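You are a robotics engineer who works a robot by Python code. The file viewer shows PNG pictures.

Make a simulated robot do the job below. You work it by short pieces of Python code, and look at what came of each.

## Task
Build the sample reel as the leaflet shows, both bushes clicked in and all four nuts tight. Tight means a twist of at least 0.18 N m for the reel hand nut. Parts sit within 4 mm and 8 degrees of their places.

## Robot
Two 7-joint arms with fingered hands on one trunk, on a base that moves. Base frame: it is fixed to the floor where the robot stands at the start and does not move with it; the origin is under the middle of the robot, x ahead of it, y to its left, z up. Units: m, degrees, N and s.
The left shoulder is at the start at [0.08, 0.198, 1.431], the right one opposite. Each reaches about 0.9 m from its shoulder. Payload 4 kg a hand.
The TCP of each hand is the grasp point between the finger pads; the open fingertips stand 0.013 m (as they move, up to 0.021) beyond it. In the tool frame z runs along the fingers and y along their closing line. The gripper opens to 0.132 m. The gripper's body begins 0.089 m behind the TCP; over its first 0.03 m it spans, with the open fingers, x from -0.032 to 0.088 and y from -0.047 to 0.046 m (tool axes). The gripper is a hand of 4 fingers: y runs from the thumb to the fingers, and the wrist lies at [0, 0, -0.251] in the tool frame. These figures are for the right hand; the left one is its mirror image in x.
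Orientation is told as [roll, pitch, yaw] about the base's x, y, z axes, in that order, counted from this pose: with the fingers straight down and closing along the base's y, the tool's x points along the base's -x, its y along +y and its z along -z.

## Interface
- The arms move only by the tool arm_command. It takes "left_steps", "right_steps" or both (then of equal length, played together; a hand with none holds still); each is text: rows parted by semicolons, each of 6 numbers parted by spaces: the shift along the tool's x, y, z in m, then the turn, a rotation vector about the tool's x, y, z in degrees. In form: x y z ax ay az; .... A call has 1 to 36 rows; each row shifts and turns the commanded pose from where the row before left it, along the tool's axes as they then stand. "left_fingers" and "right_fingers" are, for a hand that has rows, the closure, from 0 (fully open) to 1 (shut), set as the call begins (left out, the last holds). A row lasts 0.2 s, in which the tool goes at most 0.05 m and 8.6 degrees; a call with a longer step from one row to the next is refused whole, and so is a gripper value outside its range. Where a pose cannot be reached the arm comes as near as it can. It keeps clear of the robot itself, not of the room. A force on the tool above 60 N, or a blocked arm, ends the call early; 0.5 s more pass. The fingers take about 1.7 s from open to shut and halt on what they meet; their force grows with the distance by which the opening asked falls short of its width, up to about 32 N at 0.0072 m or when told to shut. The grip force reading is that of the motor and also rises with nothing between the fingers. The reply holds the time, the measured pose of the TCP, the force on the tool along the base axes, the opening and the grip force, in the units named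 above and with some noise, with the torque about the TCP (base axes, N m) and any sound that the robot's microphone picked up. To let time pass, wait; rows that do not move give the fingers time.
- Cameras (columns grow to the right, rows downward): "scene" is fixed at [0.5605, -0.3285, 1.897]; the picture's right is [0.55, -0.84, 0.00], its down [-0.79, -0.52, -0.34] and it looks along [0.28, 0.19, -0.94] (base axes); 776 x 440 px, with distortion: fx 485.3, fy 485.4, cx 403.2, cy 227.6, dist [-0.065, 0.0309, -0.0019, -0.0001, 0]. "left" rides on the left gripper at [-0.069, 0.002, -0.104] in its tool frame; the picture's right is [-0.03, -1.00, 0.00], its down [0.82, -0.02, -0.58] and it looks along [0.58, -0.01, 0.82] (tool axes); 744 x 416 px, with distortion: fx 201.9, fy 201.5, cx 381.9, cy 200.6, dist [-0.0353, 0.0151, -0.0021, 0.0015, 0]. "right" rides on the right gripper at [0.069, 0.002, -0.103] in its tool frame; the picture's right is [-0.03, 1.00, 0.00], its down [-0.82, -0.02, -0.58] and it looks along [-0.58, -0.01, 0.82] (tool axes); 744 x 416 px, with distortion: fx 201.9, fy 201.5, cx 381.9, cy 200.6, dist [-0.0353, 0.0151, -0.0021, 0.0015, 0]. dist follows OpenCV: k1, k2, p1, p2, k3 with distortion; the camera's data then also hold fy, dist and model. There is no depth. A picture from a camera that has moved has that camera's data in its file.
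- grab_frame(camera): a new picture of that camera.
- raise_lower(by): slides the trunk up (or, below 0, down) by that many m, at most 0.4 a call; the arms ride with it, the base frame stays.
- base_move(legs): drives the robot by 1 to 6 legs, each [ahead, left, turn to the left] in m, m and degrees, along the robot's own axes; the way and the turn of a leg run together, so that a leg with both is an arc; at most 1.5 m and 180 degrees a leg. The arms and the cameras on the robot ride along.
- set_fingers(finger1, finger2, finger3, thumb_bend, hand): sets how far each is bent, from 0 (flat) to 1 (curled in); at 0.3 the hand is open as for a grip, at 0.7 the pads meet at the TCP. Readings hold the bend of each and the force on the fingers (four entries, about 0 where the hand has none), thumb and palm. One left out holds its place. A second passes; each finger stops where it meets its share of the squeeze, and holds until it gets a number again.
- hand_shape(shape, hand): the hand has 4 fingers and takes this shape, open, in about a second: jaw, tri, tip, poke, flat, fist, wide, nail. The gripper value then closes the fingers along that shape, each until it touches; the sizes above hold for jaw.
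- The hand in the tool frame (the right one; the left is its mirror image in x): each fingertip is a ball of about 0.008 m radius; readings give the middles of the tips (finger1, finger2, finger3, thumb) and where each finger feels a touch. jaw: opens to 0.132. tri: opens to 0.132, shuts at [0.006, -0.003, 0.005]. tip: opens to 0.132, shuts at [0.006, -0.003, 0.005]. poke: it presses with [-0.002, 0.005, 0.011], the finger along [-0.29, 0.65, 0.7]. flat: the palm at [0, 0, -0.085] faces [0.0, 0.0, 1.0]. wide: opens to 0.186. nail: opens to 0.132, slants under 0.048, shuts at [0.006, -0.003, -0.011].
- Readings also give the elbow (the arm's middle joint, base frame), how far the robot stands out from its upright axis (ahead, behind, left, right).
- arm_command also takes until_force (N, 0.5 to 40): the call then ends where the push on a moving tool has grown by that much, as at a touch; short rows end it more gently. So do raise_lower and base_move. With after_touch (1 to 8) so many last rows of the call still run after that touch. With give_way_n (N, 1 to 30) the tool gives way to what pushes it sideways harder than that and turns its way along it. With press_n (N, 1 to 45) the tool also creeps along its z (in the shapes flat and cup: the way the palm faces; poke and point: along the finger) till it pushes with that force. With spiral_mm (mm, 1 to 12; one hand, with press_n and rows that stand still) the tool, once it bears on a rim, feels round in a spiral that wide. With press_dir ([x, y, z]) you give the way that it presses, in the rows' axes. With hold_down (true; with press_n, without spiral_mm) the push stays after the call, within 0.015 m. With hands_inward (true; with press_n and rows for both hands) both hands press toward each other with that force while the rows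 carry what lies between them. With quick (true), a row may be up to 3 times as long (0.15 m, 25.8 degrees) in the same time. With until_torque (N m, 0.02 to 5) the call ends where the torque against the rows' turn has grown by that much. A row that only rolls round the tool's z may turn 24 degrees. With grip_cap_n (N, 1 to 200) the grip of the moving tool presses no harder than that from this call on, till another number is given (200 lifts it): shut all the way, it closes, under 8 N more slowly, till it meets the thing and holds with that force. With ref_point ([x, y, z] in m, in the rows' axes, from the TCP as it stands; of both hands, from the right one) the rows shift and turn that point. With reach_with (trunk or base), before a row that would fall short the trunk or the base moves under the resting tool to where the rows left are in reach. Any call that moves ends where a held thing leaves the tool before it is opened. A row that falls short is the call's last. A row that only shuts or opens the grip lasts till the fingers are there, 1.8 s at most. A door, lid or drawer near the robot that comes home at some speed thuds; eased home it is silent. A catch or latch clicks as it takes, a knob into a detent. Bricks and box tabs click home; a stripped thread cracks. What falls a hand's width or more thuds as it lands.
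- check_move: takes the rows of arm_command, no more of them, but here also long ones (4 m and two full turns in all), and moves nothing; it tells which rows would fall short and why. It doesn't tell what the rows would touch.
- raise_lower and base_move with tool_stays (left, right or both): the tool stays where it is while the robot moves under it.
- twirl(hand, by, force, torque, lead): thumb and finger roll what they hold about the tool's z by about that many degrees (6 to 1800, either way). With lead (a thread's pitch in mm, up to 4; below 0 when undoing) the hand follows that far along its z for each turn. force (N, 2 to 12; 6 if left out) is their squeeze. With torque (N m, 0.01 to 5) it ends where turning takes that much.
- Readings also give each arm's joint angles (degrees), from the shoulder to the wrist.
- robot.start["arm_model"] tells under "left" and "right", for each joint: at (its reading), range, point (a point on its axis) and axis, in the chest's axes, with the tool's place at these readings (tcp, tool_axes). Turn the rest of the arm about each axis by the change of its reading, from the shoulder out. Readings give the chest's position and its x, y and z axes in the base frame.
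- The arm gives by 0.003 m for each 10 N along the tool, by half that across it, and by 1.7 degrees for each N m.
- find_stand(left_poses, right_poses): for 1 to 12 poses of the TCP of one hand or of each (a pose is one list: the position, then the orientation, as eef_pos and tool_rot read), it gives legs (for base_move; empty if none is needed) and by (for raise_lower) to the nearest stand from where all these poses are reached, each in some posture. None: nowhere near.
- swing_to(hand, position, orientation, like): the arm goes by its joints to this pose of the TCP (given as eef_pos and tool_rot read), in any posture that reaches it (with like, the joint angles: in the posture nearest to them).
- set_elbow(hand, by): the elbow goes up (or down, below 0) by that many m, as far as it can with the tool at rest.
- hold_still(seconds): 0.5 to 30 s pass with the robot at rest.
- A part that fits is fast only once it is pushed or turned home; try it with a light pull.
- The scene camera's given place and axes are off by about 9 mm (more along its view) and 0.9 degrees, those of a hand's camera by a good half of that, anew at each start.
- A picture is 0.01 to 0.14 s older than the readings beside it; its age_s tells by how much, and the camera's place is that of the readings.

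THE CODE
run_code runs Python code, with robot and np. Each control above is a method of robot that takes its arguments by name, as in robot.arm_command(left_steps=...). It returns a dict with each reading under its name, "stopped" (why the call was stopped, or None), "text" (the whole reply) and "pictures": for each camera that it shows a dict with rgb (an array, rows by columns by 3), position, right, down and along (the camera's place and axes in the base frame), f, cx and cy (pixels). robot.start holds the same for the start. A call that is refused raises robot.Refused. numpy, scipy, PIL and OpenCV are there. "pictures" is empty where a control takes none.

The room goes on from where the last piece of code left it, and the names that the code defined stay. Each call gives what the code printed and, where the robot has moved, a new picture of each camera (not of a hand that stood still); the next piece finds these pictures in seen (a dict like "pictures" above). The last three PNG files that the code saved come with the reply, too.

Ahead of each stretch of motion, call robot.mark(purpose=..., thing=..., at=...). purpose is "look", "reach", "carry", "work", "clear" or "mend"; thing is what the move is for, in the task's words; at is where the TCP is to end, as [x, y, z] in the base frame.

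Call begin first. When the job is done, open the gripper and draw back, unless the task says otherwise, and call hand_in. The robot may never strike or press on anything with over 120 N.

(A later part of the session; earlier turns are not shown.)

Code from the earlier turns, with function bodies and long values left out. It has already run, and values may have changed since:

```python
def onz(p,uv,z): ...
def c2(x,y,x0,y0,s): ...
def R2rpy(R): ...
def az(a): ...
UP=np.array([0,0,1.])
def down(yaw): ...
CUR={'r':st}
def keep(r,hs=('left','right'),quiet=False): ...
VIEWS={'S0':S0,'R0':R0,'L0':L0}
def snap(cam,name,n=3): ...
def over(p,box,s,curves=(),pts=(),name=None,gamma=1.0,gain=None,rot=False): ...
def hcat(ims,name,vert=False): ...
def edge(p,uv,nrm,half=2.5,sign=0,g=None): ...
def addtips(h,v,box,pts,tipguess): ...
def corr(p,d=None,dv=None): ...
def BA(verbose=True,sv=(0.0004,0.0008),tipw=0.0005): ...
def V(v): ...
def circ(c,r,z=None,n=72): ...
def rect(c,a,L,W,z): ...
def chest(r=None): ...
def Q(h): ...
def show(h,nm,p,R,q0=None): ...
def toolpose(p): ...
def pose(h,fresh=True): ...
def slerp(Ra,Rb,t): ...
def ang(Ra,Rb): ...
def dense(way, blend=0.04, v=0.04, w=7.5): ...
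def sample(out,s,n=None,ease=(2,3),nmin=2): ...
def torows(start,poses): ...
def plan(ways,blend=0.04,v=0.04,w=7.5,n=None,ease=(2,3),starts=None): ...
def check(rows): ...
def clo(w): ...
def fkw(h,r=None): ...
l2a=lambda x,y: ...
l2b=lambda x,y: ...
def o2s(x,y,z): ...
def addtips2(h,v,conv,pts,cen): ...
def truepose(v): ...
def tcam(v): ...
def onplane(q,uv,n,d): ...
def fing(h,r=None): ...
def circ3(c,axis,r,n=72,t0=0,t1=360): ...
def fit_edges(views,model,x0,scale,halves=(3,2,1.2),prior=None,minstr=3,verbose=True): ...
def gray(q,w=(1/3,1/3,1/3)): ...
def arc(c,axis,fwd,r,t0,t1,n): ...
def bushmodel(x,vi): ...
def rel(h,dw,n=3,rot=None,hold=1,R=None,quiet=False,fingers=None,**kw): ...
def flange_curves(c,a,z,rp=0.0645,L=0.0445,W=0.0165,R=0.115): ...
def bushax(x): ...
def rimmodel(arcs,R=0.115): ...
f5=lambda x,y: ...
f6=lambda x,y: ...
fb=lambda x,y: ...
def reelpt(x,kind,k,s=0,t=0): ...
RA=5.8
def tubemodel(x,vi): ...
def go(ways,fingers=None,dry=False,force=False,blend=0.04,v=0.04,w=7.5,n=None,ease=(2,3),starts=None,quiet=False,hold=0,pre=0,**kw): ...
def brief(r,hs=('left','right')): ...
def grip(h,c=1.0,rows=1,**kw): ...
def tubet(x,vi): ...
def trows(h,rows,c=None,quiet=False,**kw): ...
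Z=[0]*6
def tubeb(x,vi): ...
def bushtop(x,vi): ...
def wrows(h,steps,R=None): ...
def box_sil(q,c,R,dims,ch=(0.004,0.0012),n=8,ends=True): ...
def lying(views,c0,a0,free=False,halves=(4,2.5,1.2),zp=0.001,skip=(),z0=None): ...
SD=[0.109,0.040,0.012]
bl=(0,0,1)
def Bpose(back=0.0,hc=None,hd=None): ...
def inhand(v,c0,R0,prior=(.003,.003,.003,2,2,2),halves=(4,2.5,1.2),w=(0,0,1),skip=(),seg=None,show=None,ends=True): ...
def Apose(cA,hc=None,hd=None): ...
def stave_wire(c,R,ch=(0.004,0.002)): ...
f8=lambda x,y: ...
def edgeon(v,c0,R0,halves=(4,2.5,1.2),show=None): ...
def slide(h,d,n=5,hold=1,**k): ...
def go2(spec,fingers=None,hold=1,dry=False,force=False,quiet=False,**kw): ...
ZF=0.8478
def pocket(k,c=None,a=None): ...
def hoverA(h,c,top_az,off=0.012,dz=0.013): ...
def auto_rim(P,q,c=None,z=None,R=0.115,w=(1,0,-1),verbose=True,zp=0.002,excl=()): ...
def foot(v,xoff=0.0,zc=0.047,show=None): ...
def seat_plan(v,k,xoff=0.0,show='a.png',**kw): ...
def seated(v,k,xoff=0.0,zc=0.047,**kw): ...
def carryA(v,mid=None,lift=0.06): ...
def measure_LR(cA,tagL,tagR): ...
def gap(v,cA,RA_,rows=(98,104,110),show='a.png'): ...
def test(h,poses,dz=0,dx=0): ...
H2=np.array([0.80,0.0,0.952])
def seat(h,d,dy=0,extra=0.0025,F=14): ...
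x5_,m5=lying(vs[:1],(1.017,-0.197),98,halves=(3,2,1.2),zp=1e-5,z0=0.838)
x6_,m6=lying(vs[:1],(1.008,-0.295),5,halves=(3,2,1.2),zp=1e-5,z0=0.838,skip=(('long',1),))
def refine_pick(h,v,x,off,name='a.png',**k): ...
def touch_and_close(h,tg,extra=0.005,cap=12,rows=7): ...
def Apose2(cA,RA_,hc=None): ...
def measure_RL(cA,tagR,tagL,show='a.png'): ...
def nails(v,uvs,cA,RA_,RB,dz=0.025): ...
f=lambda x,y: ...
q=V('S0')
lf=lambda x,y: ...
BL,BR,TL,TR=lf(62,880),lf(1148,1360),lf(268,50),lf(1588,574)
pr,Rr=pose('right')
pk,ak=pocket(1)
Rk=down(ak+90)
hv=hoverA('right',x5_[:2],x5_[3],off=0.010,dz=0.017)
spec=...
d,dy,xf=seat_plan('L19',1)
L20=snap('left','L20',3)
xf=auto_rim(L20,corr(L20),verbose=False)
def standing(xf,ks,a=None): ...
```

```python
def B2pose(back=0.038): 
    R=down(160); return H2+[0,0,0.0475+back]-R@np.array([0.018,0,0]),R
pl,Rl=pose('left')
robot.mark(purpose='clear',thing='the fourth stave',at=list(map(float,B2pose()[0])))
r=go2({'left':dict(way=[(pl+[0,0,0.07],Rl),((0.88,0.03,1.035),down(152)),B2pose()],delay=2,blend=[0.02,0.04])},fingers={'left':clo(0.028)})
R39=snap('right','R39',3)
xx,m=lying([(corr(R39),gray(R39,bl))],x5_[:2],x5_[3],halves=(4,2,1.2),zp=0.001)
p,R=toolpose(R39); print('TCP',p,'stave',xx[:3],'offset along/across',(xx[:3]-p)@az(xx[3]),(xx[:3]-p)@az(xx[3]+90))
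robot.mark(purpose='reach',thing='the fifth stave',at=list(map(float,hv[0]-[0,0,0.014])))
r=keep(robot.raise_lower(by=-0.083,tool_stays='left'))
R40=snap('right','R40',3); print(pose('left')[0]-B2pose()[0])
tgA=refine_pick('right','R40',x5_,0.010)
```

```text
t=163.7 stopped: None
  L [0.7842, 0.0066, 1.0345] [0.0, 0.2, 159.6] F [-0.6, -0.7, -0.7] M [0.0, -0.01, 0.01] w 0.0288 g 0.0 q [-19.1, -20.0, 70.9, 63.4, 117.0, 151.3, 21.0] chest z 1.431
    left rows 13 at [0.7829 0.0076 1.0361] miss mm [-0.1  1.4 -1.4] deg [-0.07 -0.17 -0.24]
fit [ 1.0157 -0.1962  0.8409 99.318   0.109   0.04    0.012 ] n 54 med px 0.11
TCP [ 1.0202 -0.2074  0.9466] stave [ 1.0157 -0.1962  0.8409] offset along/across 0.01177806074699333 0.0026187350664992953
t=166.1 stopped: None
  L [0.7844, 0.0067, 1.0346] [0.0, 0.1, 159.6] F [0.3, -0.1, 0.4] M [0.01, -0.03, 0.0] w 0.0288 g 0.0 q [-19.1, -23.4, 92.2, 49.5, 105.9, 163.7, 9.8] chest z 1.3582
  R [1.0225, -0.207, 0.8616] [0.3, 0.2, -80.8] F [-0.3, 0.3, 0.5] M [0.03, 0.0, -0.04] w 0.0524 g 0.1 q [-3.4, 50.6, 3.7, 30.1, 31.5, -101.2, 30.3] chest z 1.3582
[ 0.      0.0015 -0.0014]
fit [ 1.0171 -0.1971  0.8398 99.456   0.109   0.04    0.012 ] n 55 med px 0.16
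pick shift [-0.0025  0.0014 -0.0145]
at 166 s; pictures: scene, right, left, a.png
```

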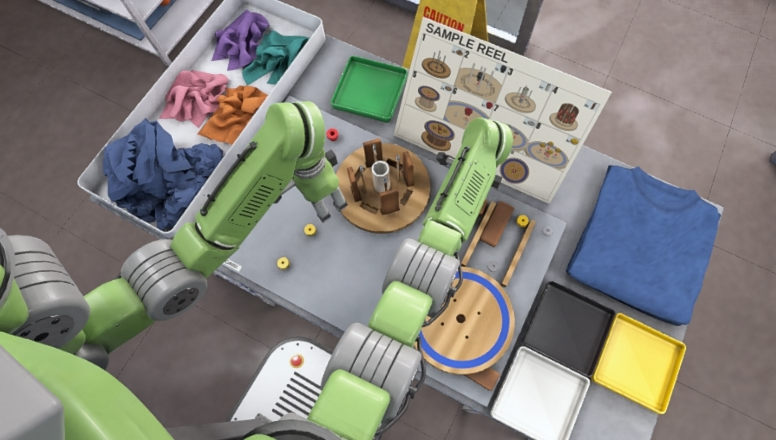

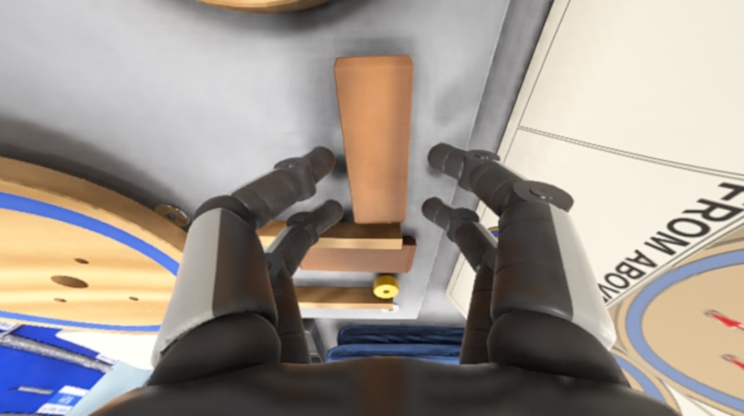

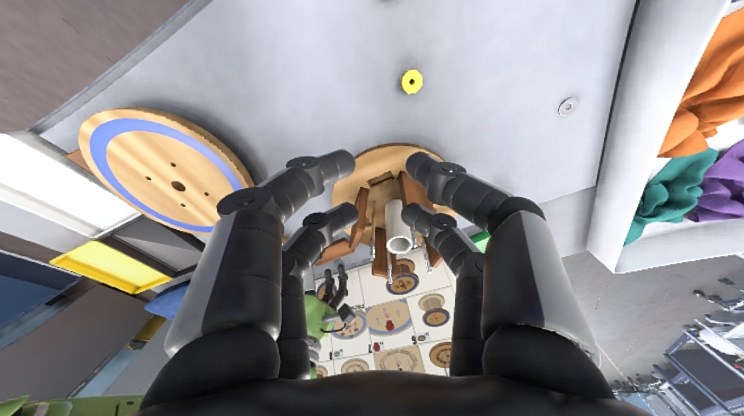

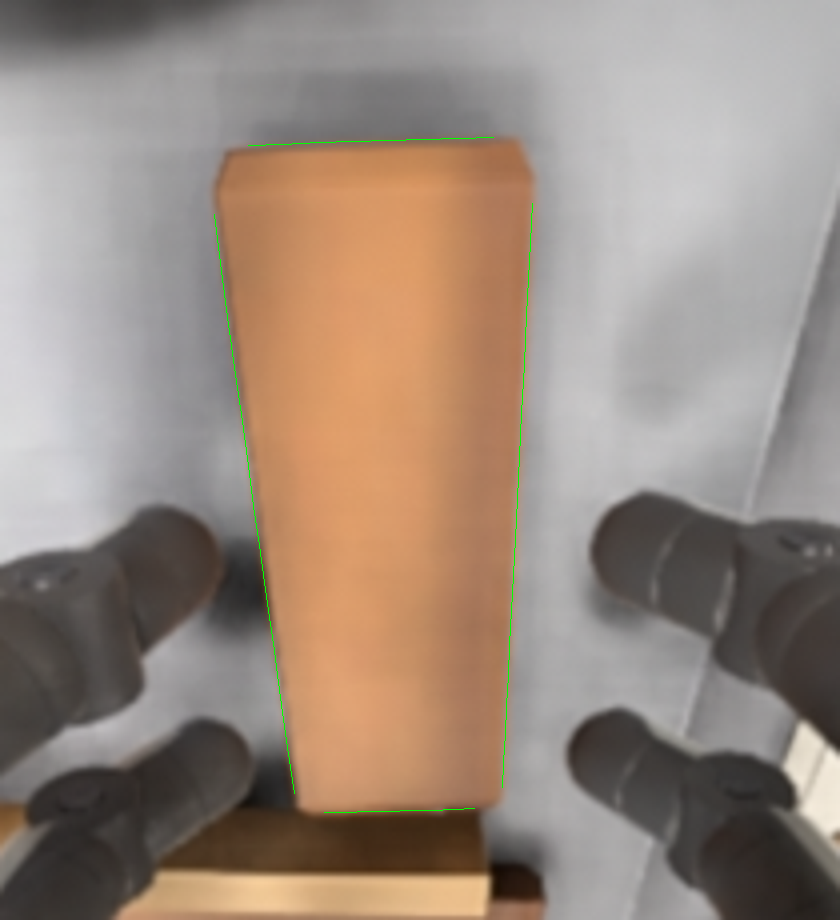

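```python
r=touch_and_close('right',tgA)
assert min(r['right_finger forces'][i] for i in (0,1,2,4))>5
R41=snap('right','R41',3)
cA,RA_=inhand('R41',[0.010,0,0.008],np.eye(3),prior=(.003,.003,.002,.3,.5,2))
pa,Ra=Apose2(cA,RA_,H2+[0,0,-0.003]); pr,Rr=pose('right')
robot.mark(purpose='carry',thing='the fifth stave, to the left hand',at=list(map(float,pa)))
r=go2({'right':dict(way=[(pr+[-0.003,0,0.06],Rr),((0.82,-0.18,0.94),slerp(Rr,Ra,0.75)),(pa,Ra)],blend=[0.03,0.06],ease=(3,4))})
r=keep(robot.set_fingers(hand='left',finger1=0.36,thumb_bend=0.36),hs=('left',)); fing('left')
cA,RA_,c0,cB,RB=measure_RL(cA,'R42','L21')
```

```text
t=168.2 stopped: stopped in row 7 (right hand): the force on the tool changed by as much as was asked; the commanded pose now lies on the row's line, as far along as the tool got
  R [1.0197, -0.2056, 0.8466] [0.0, 0.2, -80.3] F [0.1, 1.0, 1.9] M [0.02, 0.04, -0.03] w 0.053 g 0.1 q [-3.5, 53.0, 0.2, 27.6, 29.5, -96.6, 28.0] chest z 1.3578
  * right_touch : [None, None, [-0.0207, -0.035, 0.0135], None]
  * stopped in row 7 (right hand) : the force on the tool changed by as much as was asked; the commanded pose now lies on the row's line, as far along as the tool got
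moved [-0.0025  0.0037 -0.0166]
t=170.3 stopped: None
  R [1.0202, -0.2055, 0.8463] [-0.1, 0.2, -80.3] F [-0.3, -0.4, 0.0] M [0.02, -0.01, -0.01] w 0.0373 g 11.8 q [-3.5, 53.6, -0.2, 27.1, 29.3, -96.2, 27.9] chest z 1.3578
  * right_mean force : [-0.38, 0.05, 0.95]
  * right_touch : [[0.0186, 0.0203, 0.0064], [-0.0185, 0.0194, 0.0052], [-0.0179, -0.0207, 0.0039], [0.0178, -0.02, 0.0054]]
  tips [[0.0176, 0.0251, 0.0054], [-0.0179, 0.0252, 0.0049], [-0.018, -0.0253, 0.0042], [0.0185, -0.0265, 0.0055]] bend [0.6, 0.6, 0.59, 0.58] ff [10.3, 10.5, 10.0, 0.1, 10.7, 0.0]
fit [ 0.0098  0.0001  0.0078  0.0517 -0.6999  0.4105] n 54 med px 0.17
t=175.2 stopped: None
  R [0.7983, -0.0091, 0.9384] [66.7, 89.5, -43.2] F [0.4, 0.7, -0.1] M [-0.01, -0.01, -0.01] w 0.0373 g 11.7 q [-4.9, -19.6, 20.9, 79.0, 115.0, -71.4, 8.3] chest z 1.3511
  * right_touch : [[0.0183, 0.0199, 0.0053], [-0.0181, 0.0193, 0.0055], [-0.0188, -0.0206, 0.0042], [0.0177, -0.0206, 0.005]]
    right rows 20 at [ 0.7969 -0.0091  0.9393] miss mm [-0.4 -1.8  0.1] deg [-0.21  0.08  0.08]
t=176.5 stopped: None
  L [0.784, 0.0068, 1.0343] [0.0, 0.2, 159.6] F [-0.4, -0.1, -0.3] M [0.01, 0.01, 0.0] w 0.0926 g 0.1 q [-19.0, -23.2, 93.7, 47.8, 105.7, 163.9, 9.6] chest z 1.3511
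  * left_mean force : [-0.1, 0.18, 0.1]
  tips [[-0.0187, 0.0485, 0.0085], [0.0177, 0.0219, 0.005], [0.0179, -0.0215, 0.0055], [-0.0187, -0.0599, 0.0064]] bend [0.46, 0.62, 0.62, 0.42] ff [0.0, 0.0, 0.1, 0.0, 0.0, 0.1]
fit [ 0.0096 -0.0001  0.009   0.0878 -1.0137  0.67  ] n 54 med px 0.15
fit [0.0193 0.0012 0.0883] n 32 med px 0.11
by readings [0.0185 0.0019 0.0873] by B camera [0.0193 0.0012 0.0883] angles [ 0.46 -1.26 -0.39]
at 176 s; pictures: scene, right, left, a.png
```

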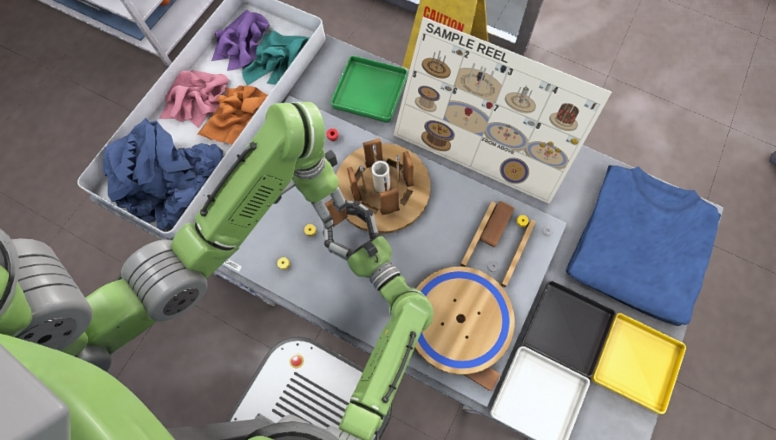

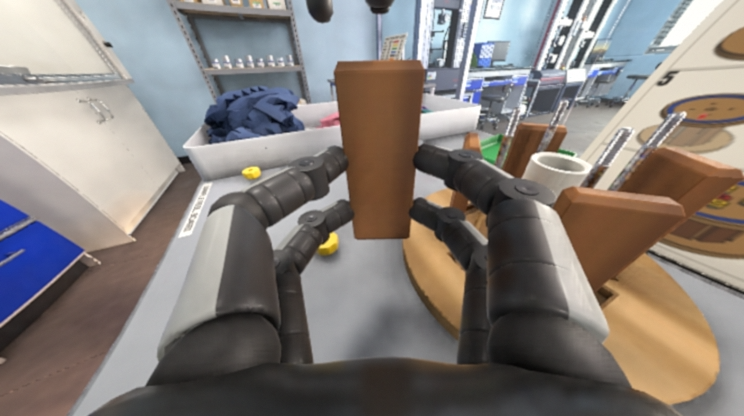

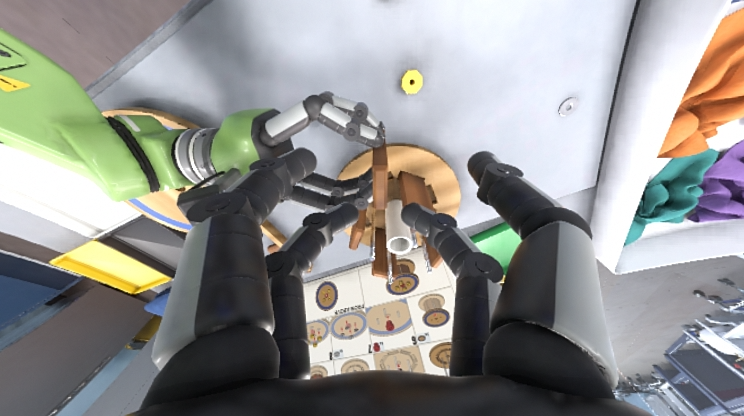

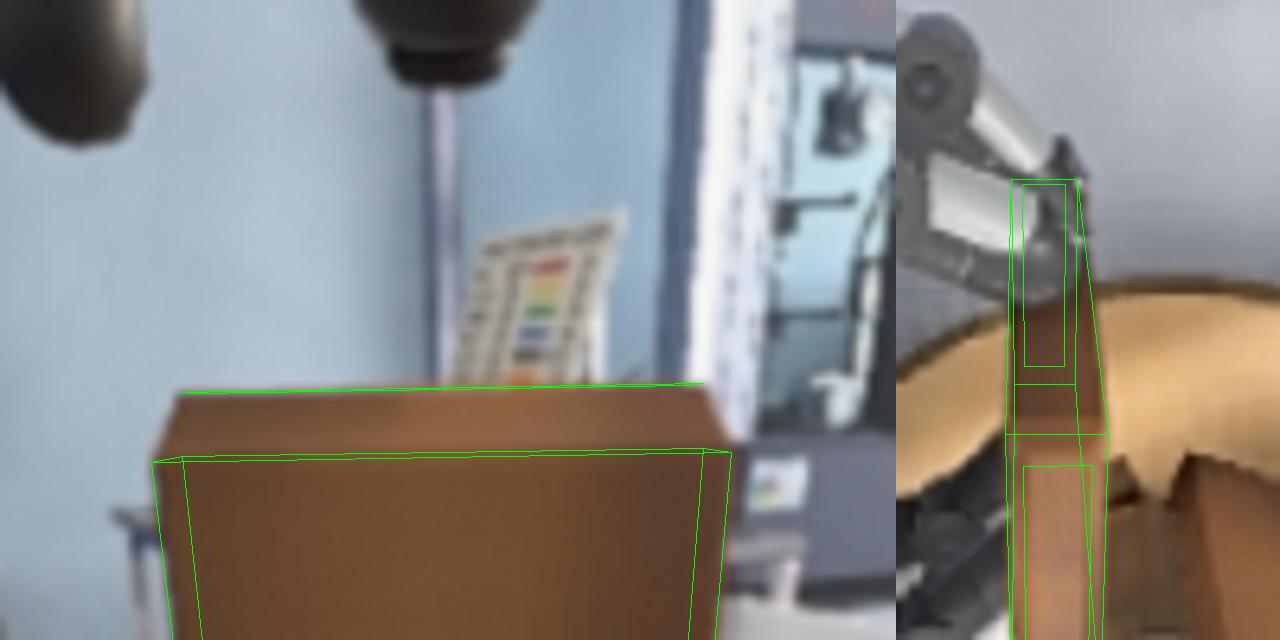

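```python
def nail1(v,uv,cA,RA_,RB,dz=0.025):
    X=onz(tcam(v),np.array(uv),cA[2]+dz); m=RA_.T@(X-cA); print('nail in stave frame',m)
    return -m[1]*RB[0,1],abs(m[0])+0.0134
xb_,zb_=nail1('R42',f(445,68),cA,RA_,RB); print(xb_,zb_)
robot.mark(purpose='reach',thing="the fifth stave's top",at=list(map(float,B2pose(0)[0])))
r=slide('left',[xb_,cB[1]+0.6*0.047*RB[1,0],0.5*(zb_+cB[2])-0.049]); fing('left')
L22=snap('left','L22',2); cB=edgeon('L22',np.array([0.018,0,0.049]),RB,halves=(3,2,1.2),show=((355,110,415,250),5,'a.png'))
r=keep(robot.set_fingers(hand='left',finger2=0.76,finger3=0.76),hs=('left','right')); fing('left')
```

```text
nail in stave frame [0.0753 0.0005 0.0237]
-0.0005358892677585102 0.08872453447477367
t=178.1 stopped: None
  L [0.7829, 0.0049, 0.9956] [0.0, 0.2, 159.6] F [-0.1, 0.1, -0.1] M [0.0, 0.03, 0.01] w 0.118 g 0.2 q [-19.1, -22.6, 83.9, 54.8, 112.9, 156.1, 16.9] chest z 1.3508
  tips [[-0.0181, 0.0645, 0.005], [0.0177, 0.0219, 0.005], [0.0179, -0.0215, 0.0055], [-0.019, -0.0692, 0.0048]] bend [0.36, 0.62, 0.62, 0.37] ff [0.1, 0.0, 0.0, 0.0, 0.0, 0.0]
fit [0.0208 0.0001 0.0493] n 32 med px 0.17
t=179.3 stopped: None
  L [0.7831, 0.005, 0.9954] [0.0, 0.1, 159.6] F [0.0, 0.4, 0.2] M [-0.03, 0.01, 0.02] w 0.118 g 3.8 q [-19.1, -22.6, 83.9, 54.8, 112.9, 156.1, 16.9] chest z 1.3508
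  R [0.7982, -0.0092, 0.9384] [67.5, 89.5, -42.4] F [0.6, -0.1, -0.3] M [0.01, -0.01, 0.01] w 0.0373 g 12.1 q [-4.9, -19.2, 20.1, 79.7, 114.9, -71.4, 8.5] chest z 1.3508
  * left_mean force : [-0.03, 0.17, -0.14]
  * left_touch : [None, [0.0168, 0.0053, 0.003], [0.0176, -0.0073, 0.0025], None]
  * right_mean force : [-0.07, -0.06, -0.16]
  * right_touch : [[0.0177, 0.0205, 0.0054], [-0.018, 0.0196, 0.005], [-0.0185, -0.0212, 0.0038], [0.0185, -0.0203, 0.0044]]
  tips [[-0.0181, 0.0645, 0.005], [0.0178, 0.011, 0.0019], [0.0185, -0.0124, 0.003], [-0.019, -0.0692, 0.0048]] bend [0.36, 0.69, 0.68, 0.37] ff [0.0, 3.7, 4.1, 0.0, 0.0, 0.0]
at 179 s; pictures: scene, right, left, a.png
```

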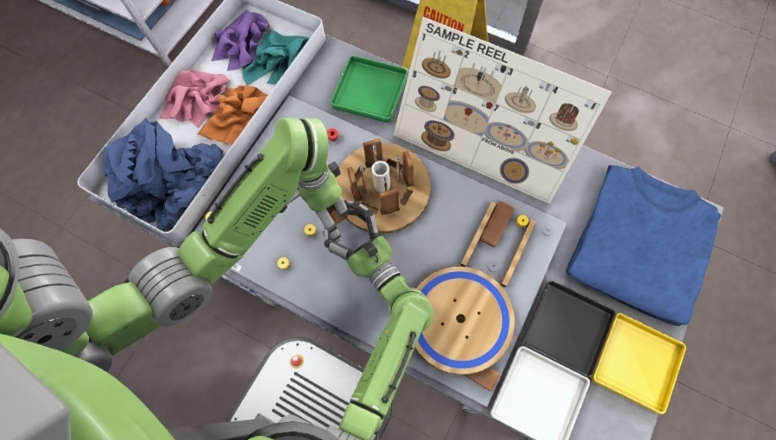

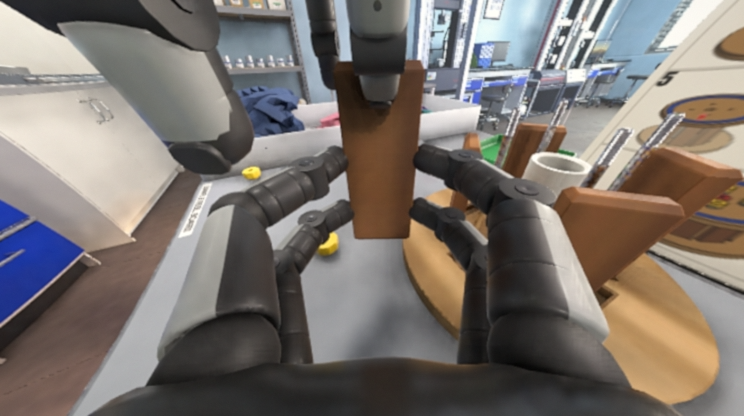

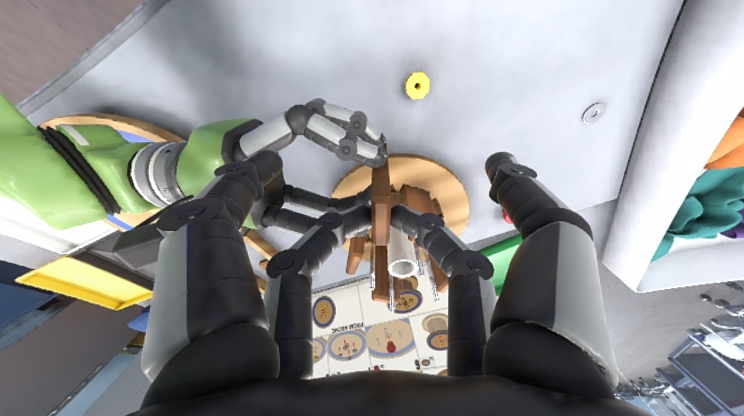

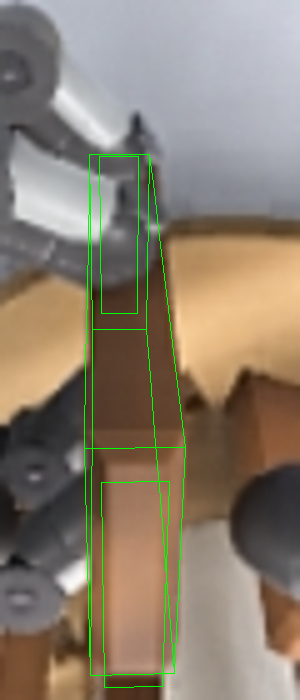

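```python
pr,Rr=pose('right')
robot.mark(purpose='clear',thing='the fifth stave',at=list(map(float,pr+0.06*az(250))))
r=go2({'right':dict(way=[(pr+0.06*az(250),Rr)],delay=3,ease=(2,2))},fingers={'right':clo(0.053)},hold=0); fing('left'); print(r.get('left_touch'))
L23=snap('left','L23',3); R43=snap('right','R43',3)
F=foot('L23',xoff=0.018,zc=0.049,show='a.png'); print(F)
pL,RL=toolpose(L23); over(corr(R43),(300,20,470,230),4,stave_wire(pL+RL@np.array([0.018,0,0.049]),RL@RB),name='b.png');
```

```text
t=181.9 stopped: None
  R [0.778, -0.0646, 0.9385] [62.5, 89.6, -47.5] F [1.3, 0.4, 0.6] M [0.0, 0.02, -0.03] w 0.053 g 0.0 q [6.8, -23.8, 20.7, 83.1, 117.9, -85.8, 14.0] chest z 1.3508
    right rows 7 at [ 0.7757 -0.0645  0.9386] miss mm [-0.6  1.2 -0.7] deg [-0.11  0.01 -0.07]
  tips [[-0.0181, 0.0645, 0.005], [0.0184, 0.0124, 0.003], [0.0185, -0.0124, 0.003], [-0.019, -0.0692, 0.0048]] bend [0.36, 0.69, 0.68, 0.37] ff [0.1, 3.9, 3.9, 0.0, 0.0, 0.0]
[None, [0.018, 0.0046, 0.0035], [0.0178, -0.0065, 0.0027], None]
fit [0.0183 0.001 ] n 32 med px 0.11
[0.0183 0.001  0.1035]
at 182 s; pictures: scene, right, a.png, b.png
```

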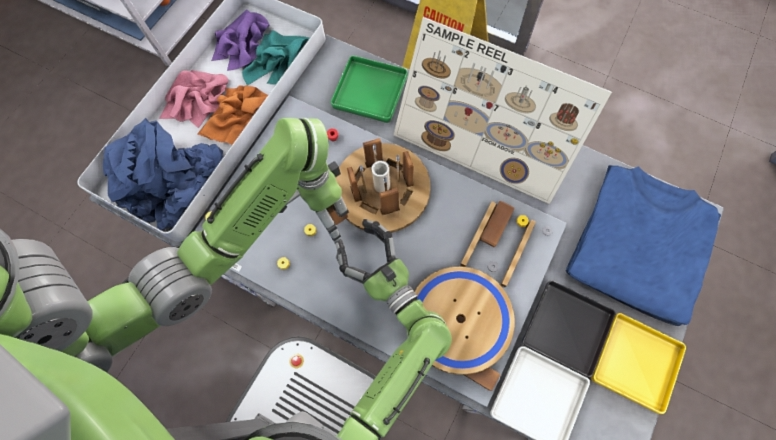

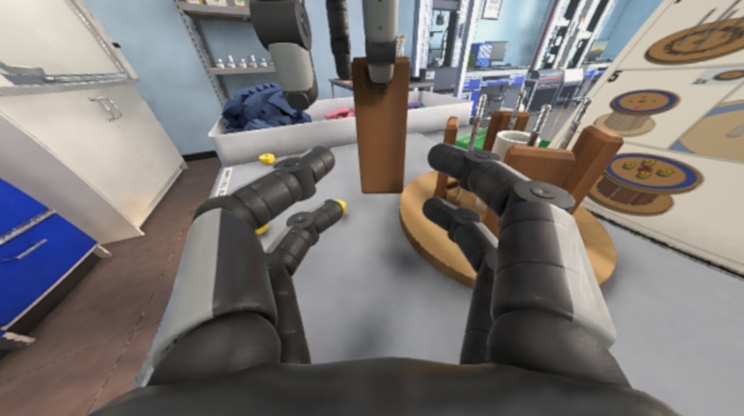

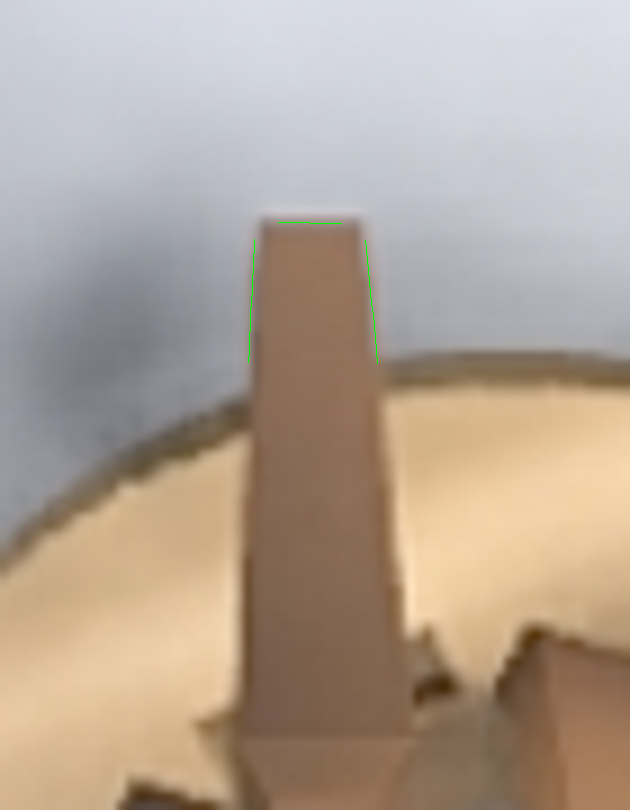

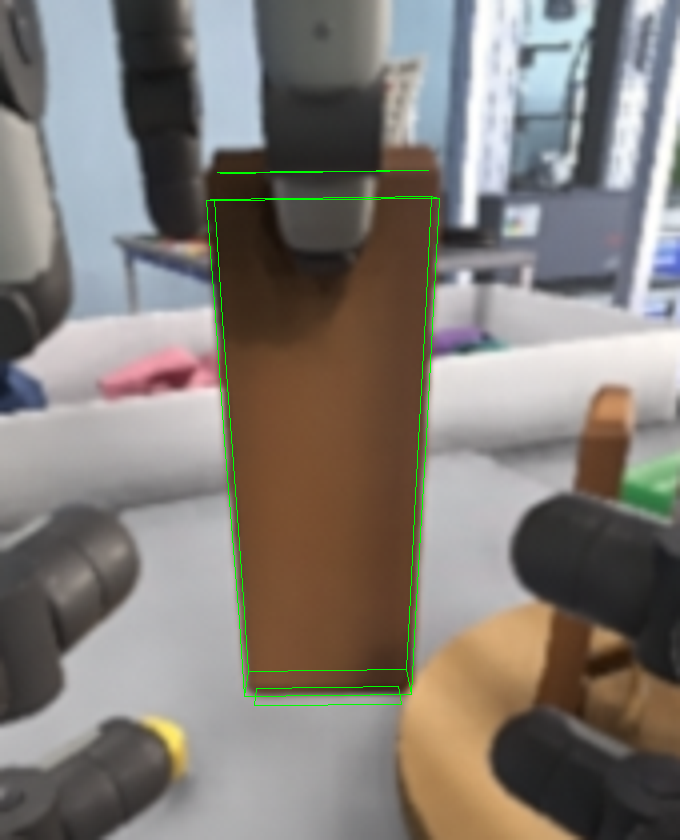

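```python
pl,Rl=pose('left'); pr,Rr=pose('right')
FO=np.array([0.0183,0.0008,0.0])
def overpocket(k,yaw,z):
    pk,ak=pocket(k); R=down(yaw); return pk+[0,0,z]-R@FO,R
R6e=down(x6_[3]-90); t6=np.r_[x6_[:2],0.875]-R6e@np.array([0.018,0,0])
spec={'left':dict(way=[((0.82,0.07,1.03),down(140)),((0.92,0.085,1.092),down(110)),overpocket(0,95.8,1.092),overpocket(0,95.8,ZF+0.1035+0.012)],delay=1,blend=[0.05,0.05,0.02],v=0.028,ease=(3,4)),
      'right':dict(way=[((0.86,-0.24,0.955),slerp(Rr,R6e,0.6)),(np.r_[t6[:2],0.93],R6e),(t6,R6e)],blend=[0.06,0.04],ease=(2,4))}
robot.mark(purpose='carry',thing='the fifth stave, to its pocket',at=list(map(float,overpocket(0,95.8,ZF+0.0955)[0])))
r=go2(spec,fingers={'right':clo(0.125)}); fing('left')
L24=snap('left','L24',3)
d,dy,xf=seat_plan('L24',0,xoff=0.018) if False else (None,None,None)
xf=auto_rim(L24,corr(L24)); p,R=toolpose(L24); cs=stave_wire(p+R@np.array([0.0183,0.0005,0.049]),R@RB)
over(corr(L24),(300,30,480,260),5,cs+flange_curves(xf[:2],RA,xf[2],L=0.0438)[:10],name='a.png');
```

```text
t=187.0 stopped: None
  L [1.0026, 0.0059, 0.9667] [-0.3, -0.2, 95.6] F [0.6, 0.1, -0.6] M [-0.03, 0.0, 0.01] w 0.118 g 3.9 q [-14.1, 47.5, 25.3, 24.3, 139.3, 119.1, -25.6] chest z 1.347
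  R [1.0137, -0.314, 0.8753] [0.0, 0.4, -85.1] F [-0.3, -0.7, 1.0] M [-0.01, 0.04, 0.02] w 0.1253 g 0.1 q [7.1, 42.6, 8.1, 43.0, 38.0, -114.2, 30.6] chest z 1.347
  * left_touch : [None, [0.0181, 0.005, 0.0033], [0.0181, -0.0074, 0.0038], None]
    left rows 21 at [1.0034 0.0056 0.9654] miss mm [1.5 0.3 2.1] deg [ 0.19 -0.33 -0.1 ]
    right rows 21 at [ 1.012  -0.3142  0.8751] miss mm [ 0.3 -0.2  0.1] deg [ 0.19 -0.05  0.08]
  tips [[-0.0181, 0.0645, 0.005], [0.0179, 0.0105, 0.0032], [0.0178, -0.0124, 0.0032], [-0.019, -0.0692, 0.0048]] bend [0.36, 0.69, 0.68, 0.37] ff [0.0, 3.7, 3.7, 0.0, 0.0, 0.0]
arcs [(np.float64(2.5), np.float64(155.0)), (np.float64(250.0), np.float64(260.0)), (np.float64(330.0), np.float64(355.0))]
fit [ 0.9385 -0.0196  0.8452  0.115 ] n 66 med px 0.10
at 187 s; pictures: scene, right, left, a.png
```

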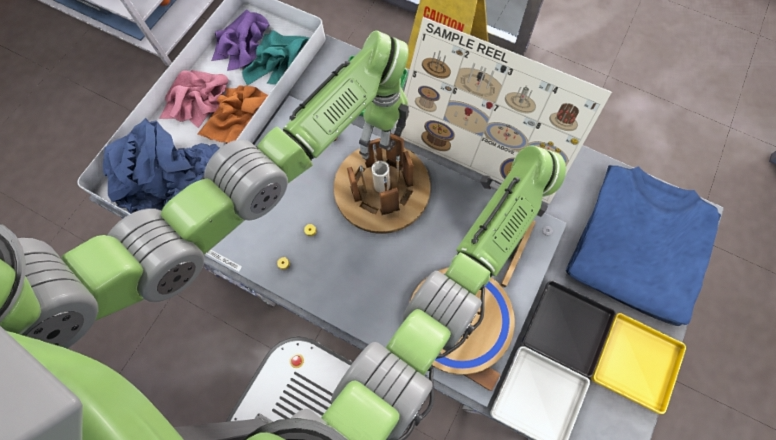

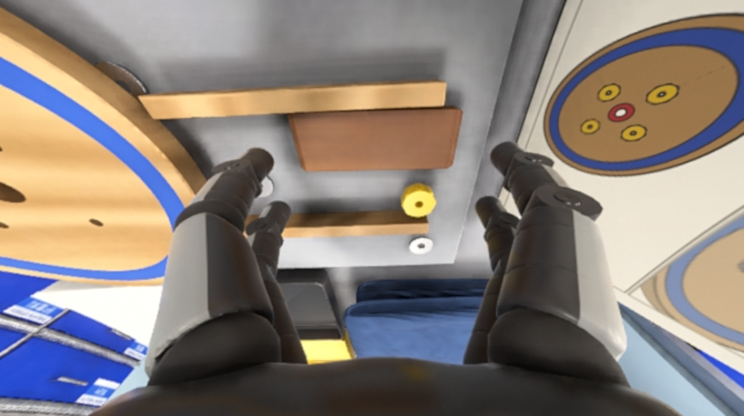

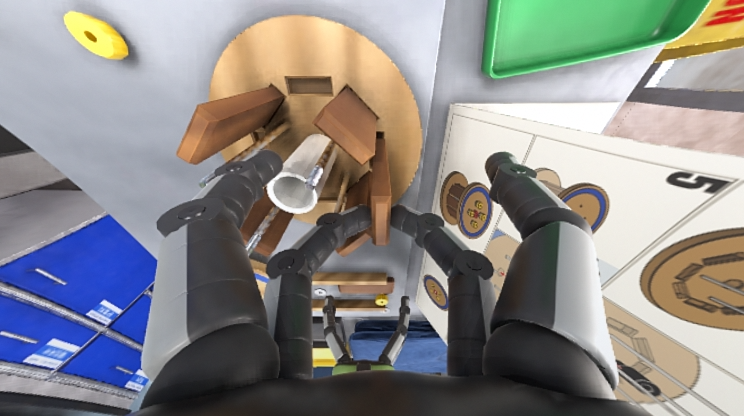

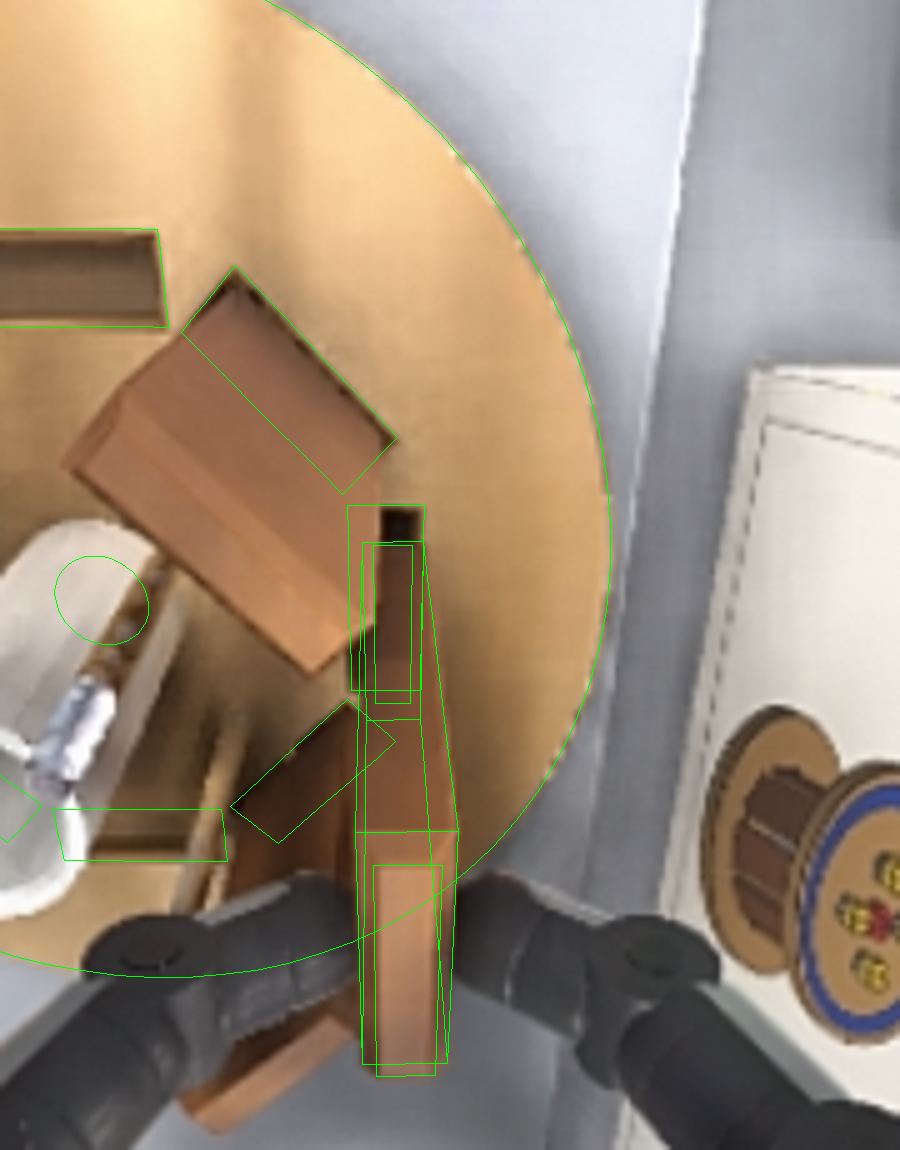

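```python
def seat_plan2(v,k,F,xf):
    p,R=toolpose(VIEWS[v]); pk,ak=pocket(k,xf[:2]); d=pk+[0,0,xf[2]]-(p+R@np.array(F)); dy=(ak+90-R2rpy(R)[2]+90)%180-90
    print('to pocket mouth',d,'dyaw %.2f'%dy); return d,dy
d,dy=seat_plan2('L24',0,[0.018,0.0014,0.1035],xf)
robot.mark(purpose='work',thing='the fifth stave, pressed into its pocket',at=list(map(float,overpocket(0,95.8,ZF+0.0955)[0])))
r=seat('left',d,dy,extra=0.002); fing('left')
L25=snap('left','L25',3); e=seated('L25',0,xoff=0.018,zc=0.049)
xf=auto_rim(L25,corr(L25),verbose=False)
over(corr(L25),(300,60,480,260),5,standing(xf,[0,1]),name='a.png');
```

```text
to pocket mouth [-0.002  -0.001  -0.0166] dyaw 0.10
t=189.1 stopped: None
  L [1.0013, 0.0052, 0.9411] [-0.3, -0.1, 95.6] F [0.6, -0.5, 2.0] M [-0.02, 0.03, 0.0] w 0.118 g 5.0 q [-14.2, 47.6, 22.0, 23.9, 142.2, 113.9, -22.6] chest z 1.3493
  * left_touch : [None, [0.018, 0.0052, 0.0016], [0.018, -0.0075, 0.0033], None]
moved [-0.0026 -0.0007 -0.0257] depth in pocket 0.0091
  tips [[-0.0181, 0.0645, 0.005], [0.0181, 0.0112, 0.0021], [0.0178, -0.0124, 0.0032], [-0.019, -0.0692, 0.0048]] bend [0.36, 0.69, 0.68, 0.37] ff [0.0, 4.4, 4.3, 0.0, 0.1, 0.0]
flange [ 0.9382 -0.0194  0.8445] stave top rel pocket mouth [ 0.0004 -0.0001  0.1006]
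at 189 s; pictures: scene, left, a.png
```

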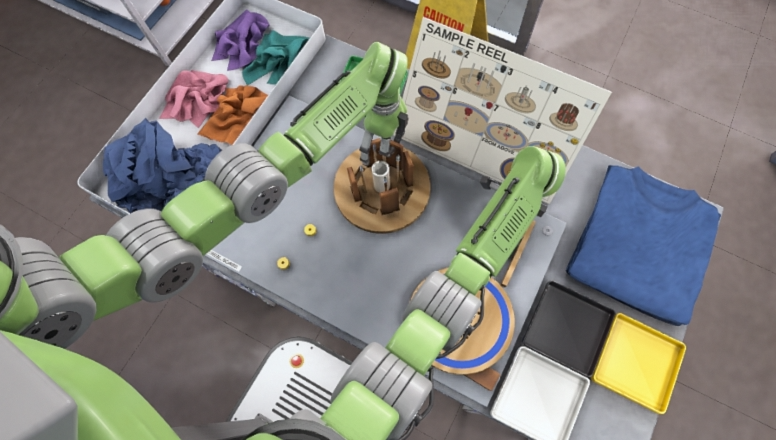

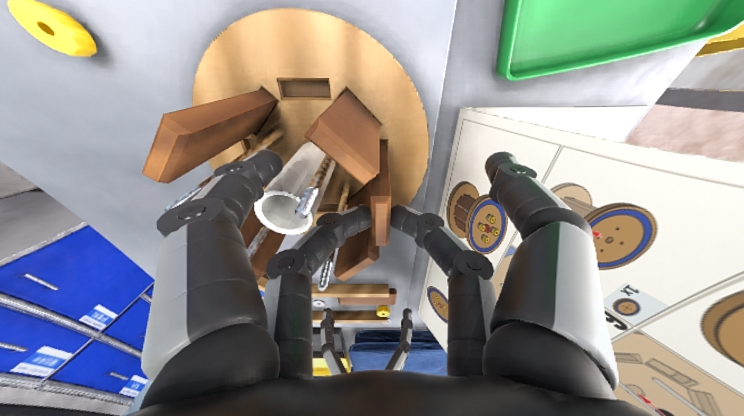

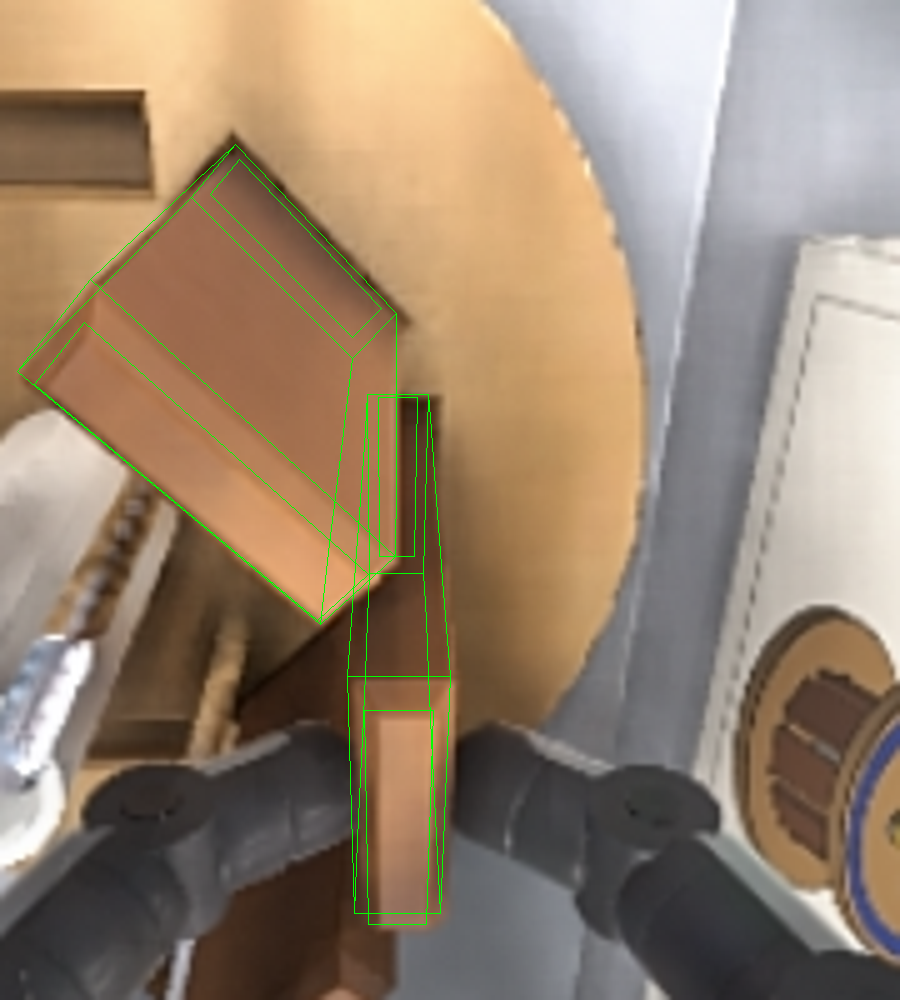

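```python
import inspect
S=snap('scene','S3',3); PR=snap('right','R44',3); PL=snap('left','L26',3)
over(S,(0,0,776,440),2,name='a.png'); over(PR,(0,0,744,416),2,name='b.png'); over(PL,(0,0,744,416),2,name='c.png')
brief(CUR['r'],('left','right')); fing('left'); fing('right')
```

```text
t=189.1 stopped: None
  L [1.0013, 0.0052, 0.9411] [-0.3, -0.1, 95.6] F [0.6, -0.5, 2.0] M [-0.02, 0.03, 0.0] w 0.118 g 5.0 q [-14.2, 47.6, 22.0, 23.9, 142.2, 113.9, -22.6] chest z 1.3493
  R [1.013, -0.3133, 0.872] [0.0, 0.4, -85.1] F [-0.8, -0.6, 0.5] M [-0.03, -0.01, -0.04] w 0.1253 g 0.1 q [7.1, 42.6, 7.7, 42.8, 37.6, -113.6, 30.2] chest z 1.3493
  * left_touch : [None, [0.018, 0.0052, 0.0016], [0.018, -0.0075, 0.0033], None]
  tips [[-0.0181, 0.0645, 0.005], [0.0181, 0.0112, 0.0021], [0.0178, -0.0124, 0.0032], [-0.019, -0.0692, 0.0048]] bend [0.36, 0.69, 0.68, 0.37] ff [0.0, 4.4, 4.3, 0.0, 0.1, 0.0]
  tips [[0.0181, 0.0698, 0.0047], [-0.0177, 0.0718, 0.0055], [-0.0176, -0.0705, 0.0045], [0.0181, -0.0699, 0.0043]] bend [0.32, 0.32, 0.32, 0.32] ff [0.0, 0.1, 0.0, 0.0, 0.0, 0.0]
at 189 s; pictures: a.png, b.png, c.png
```

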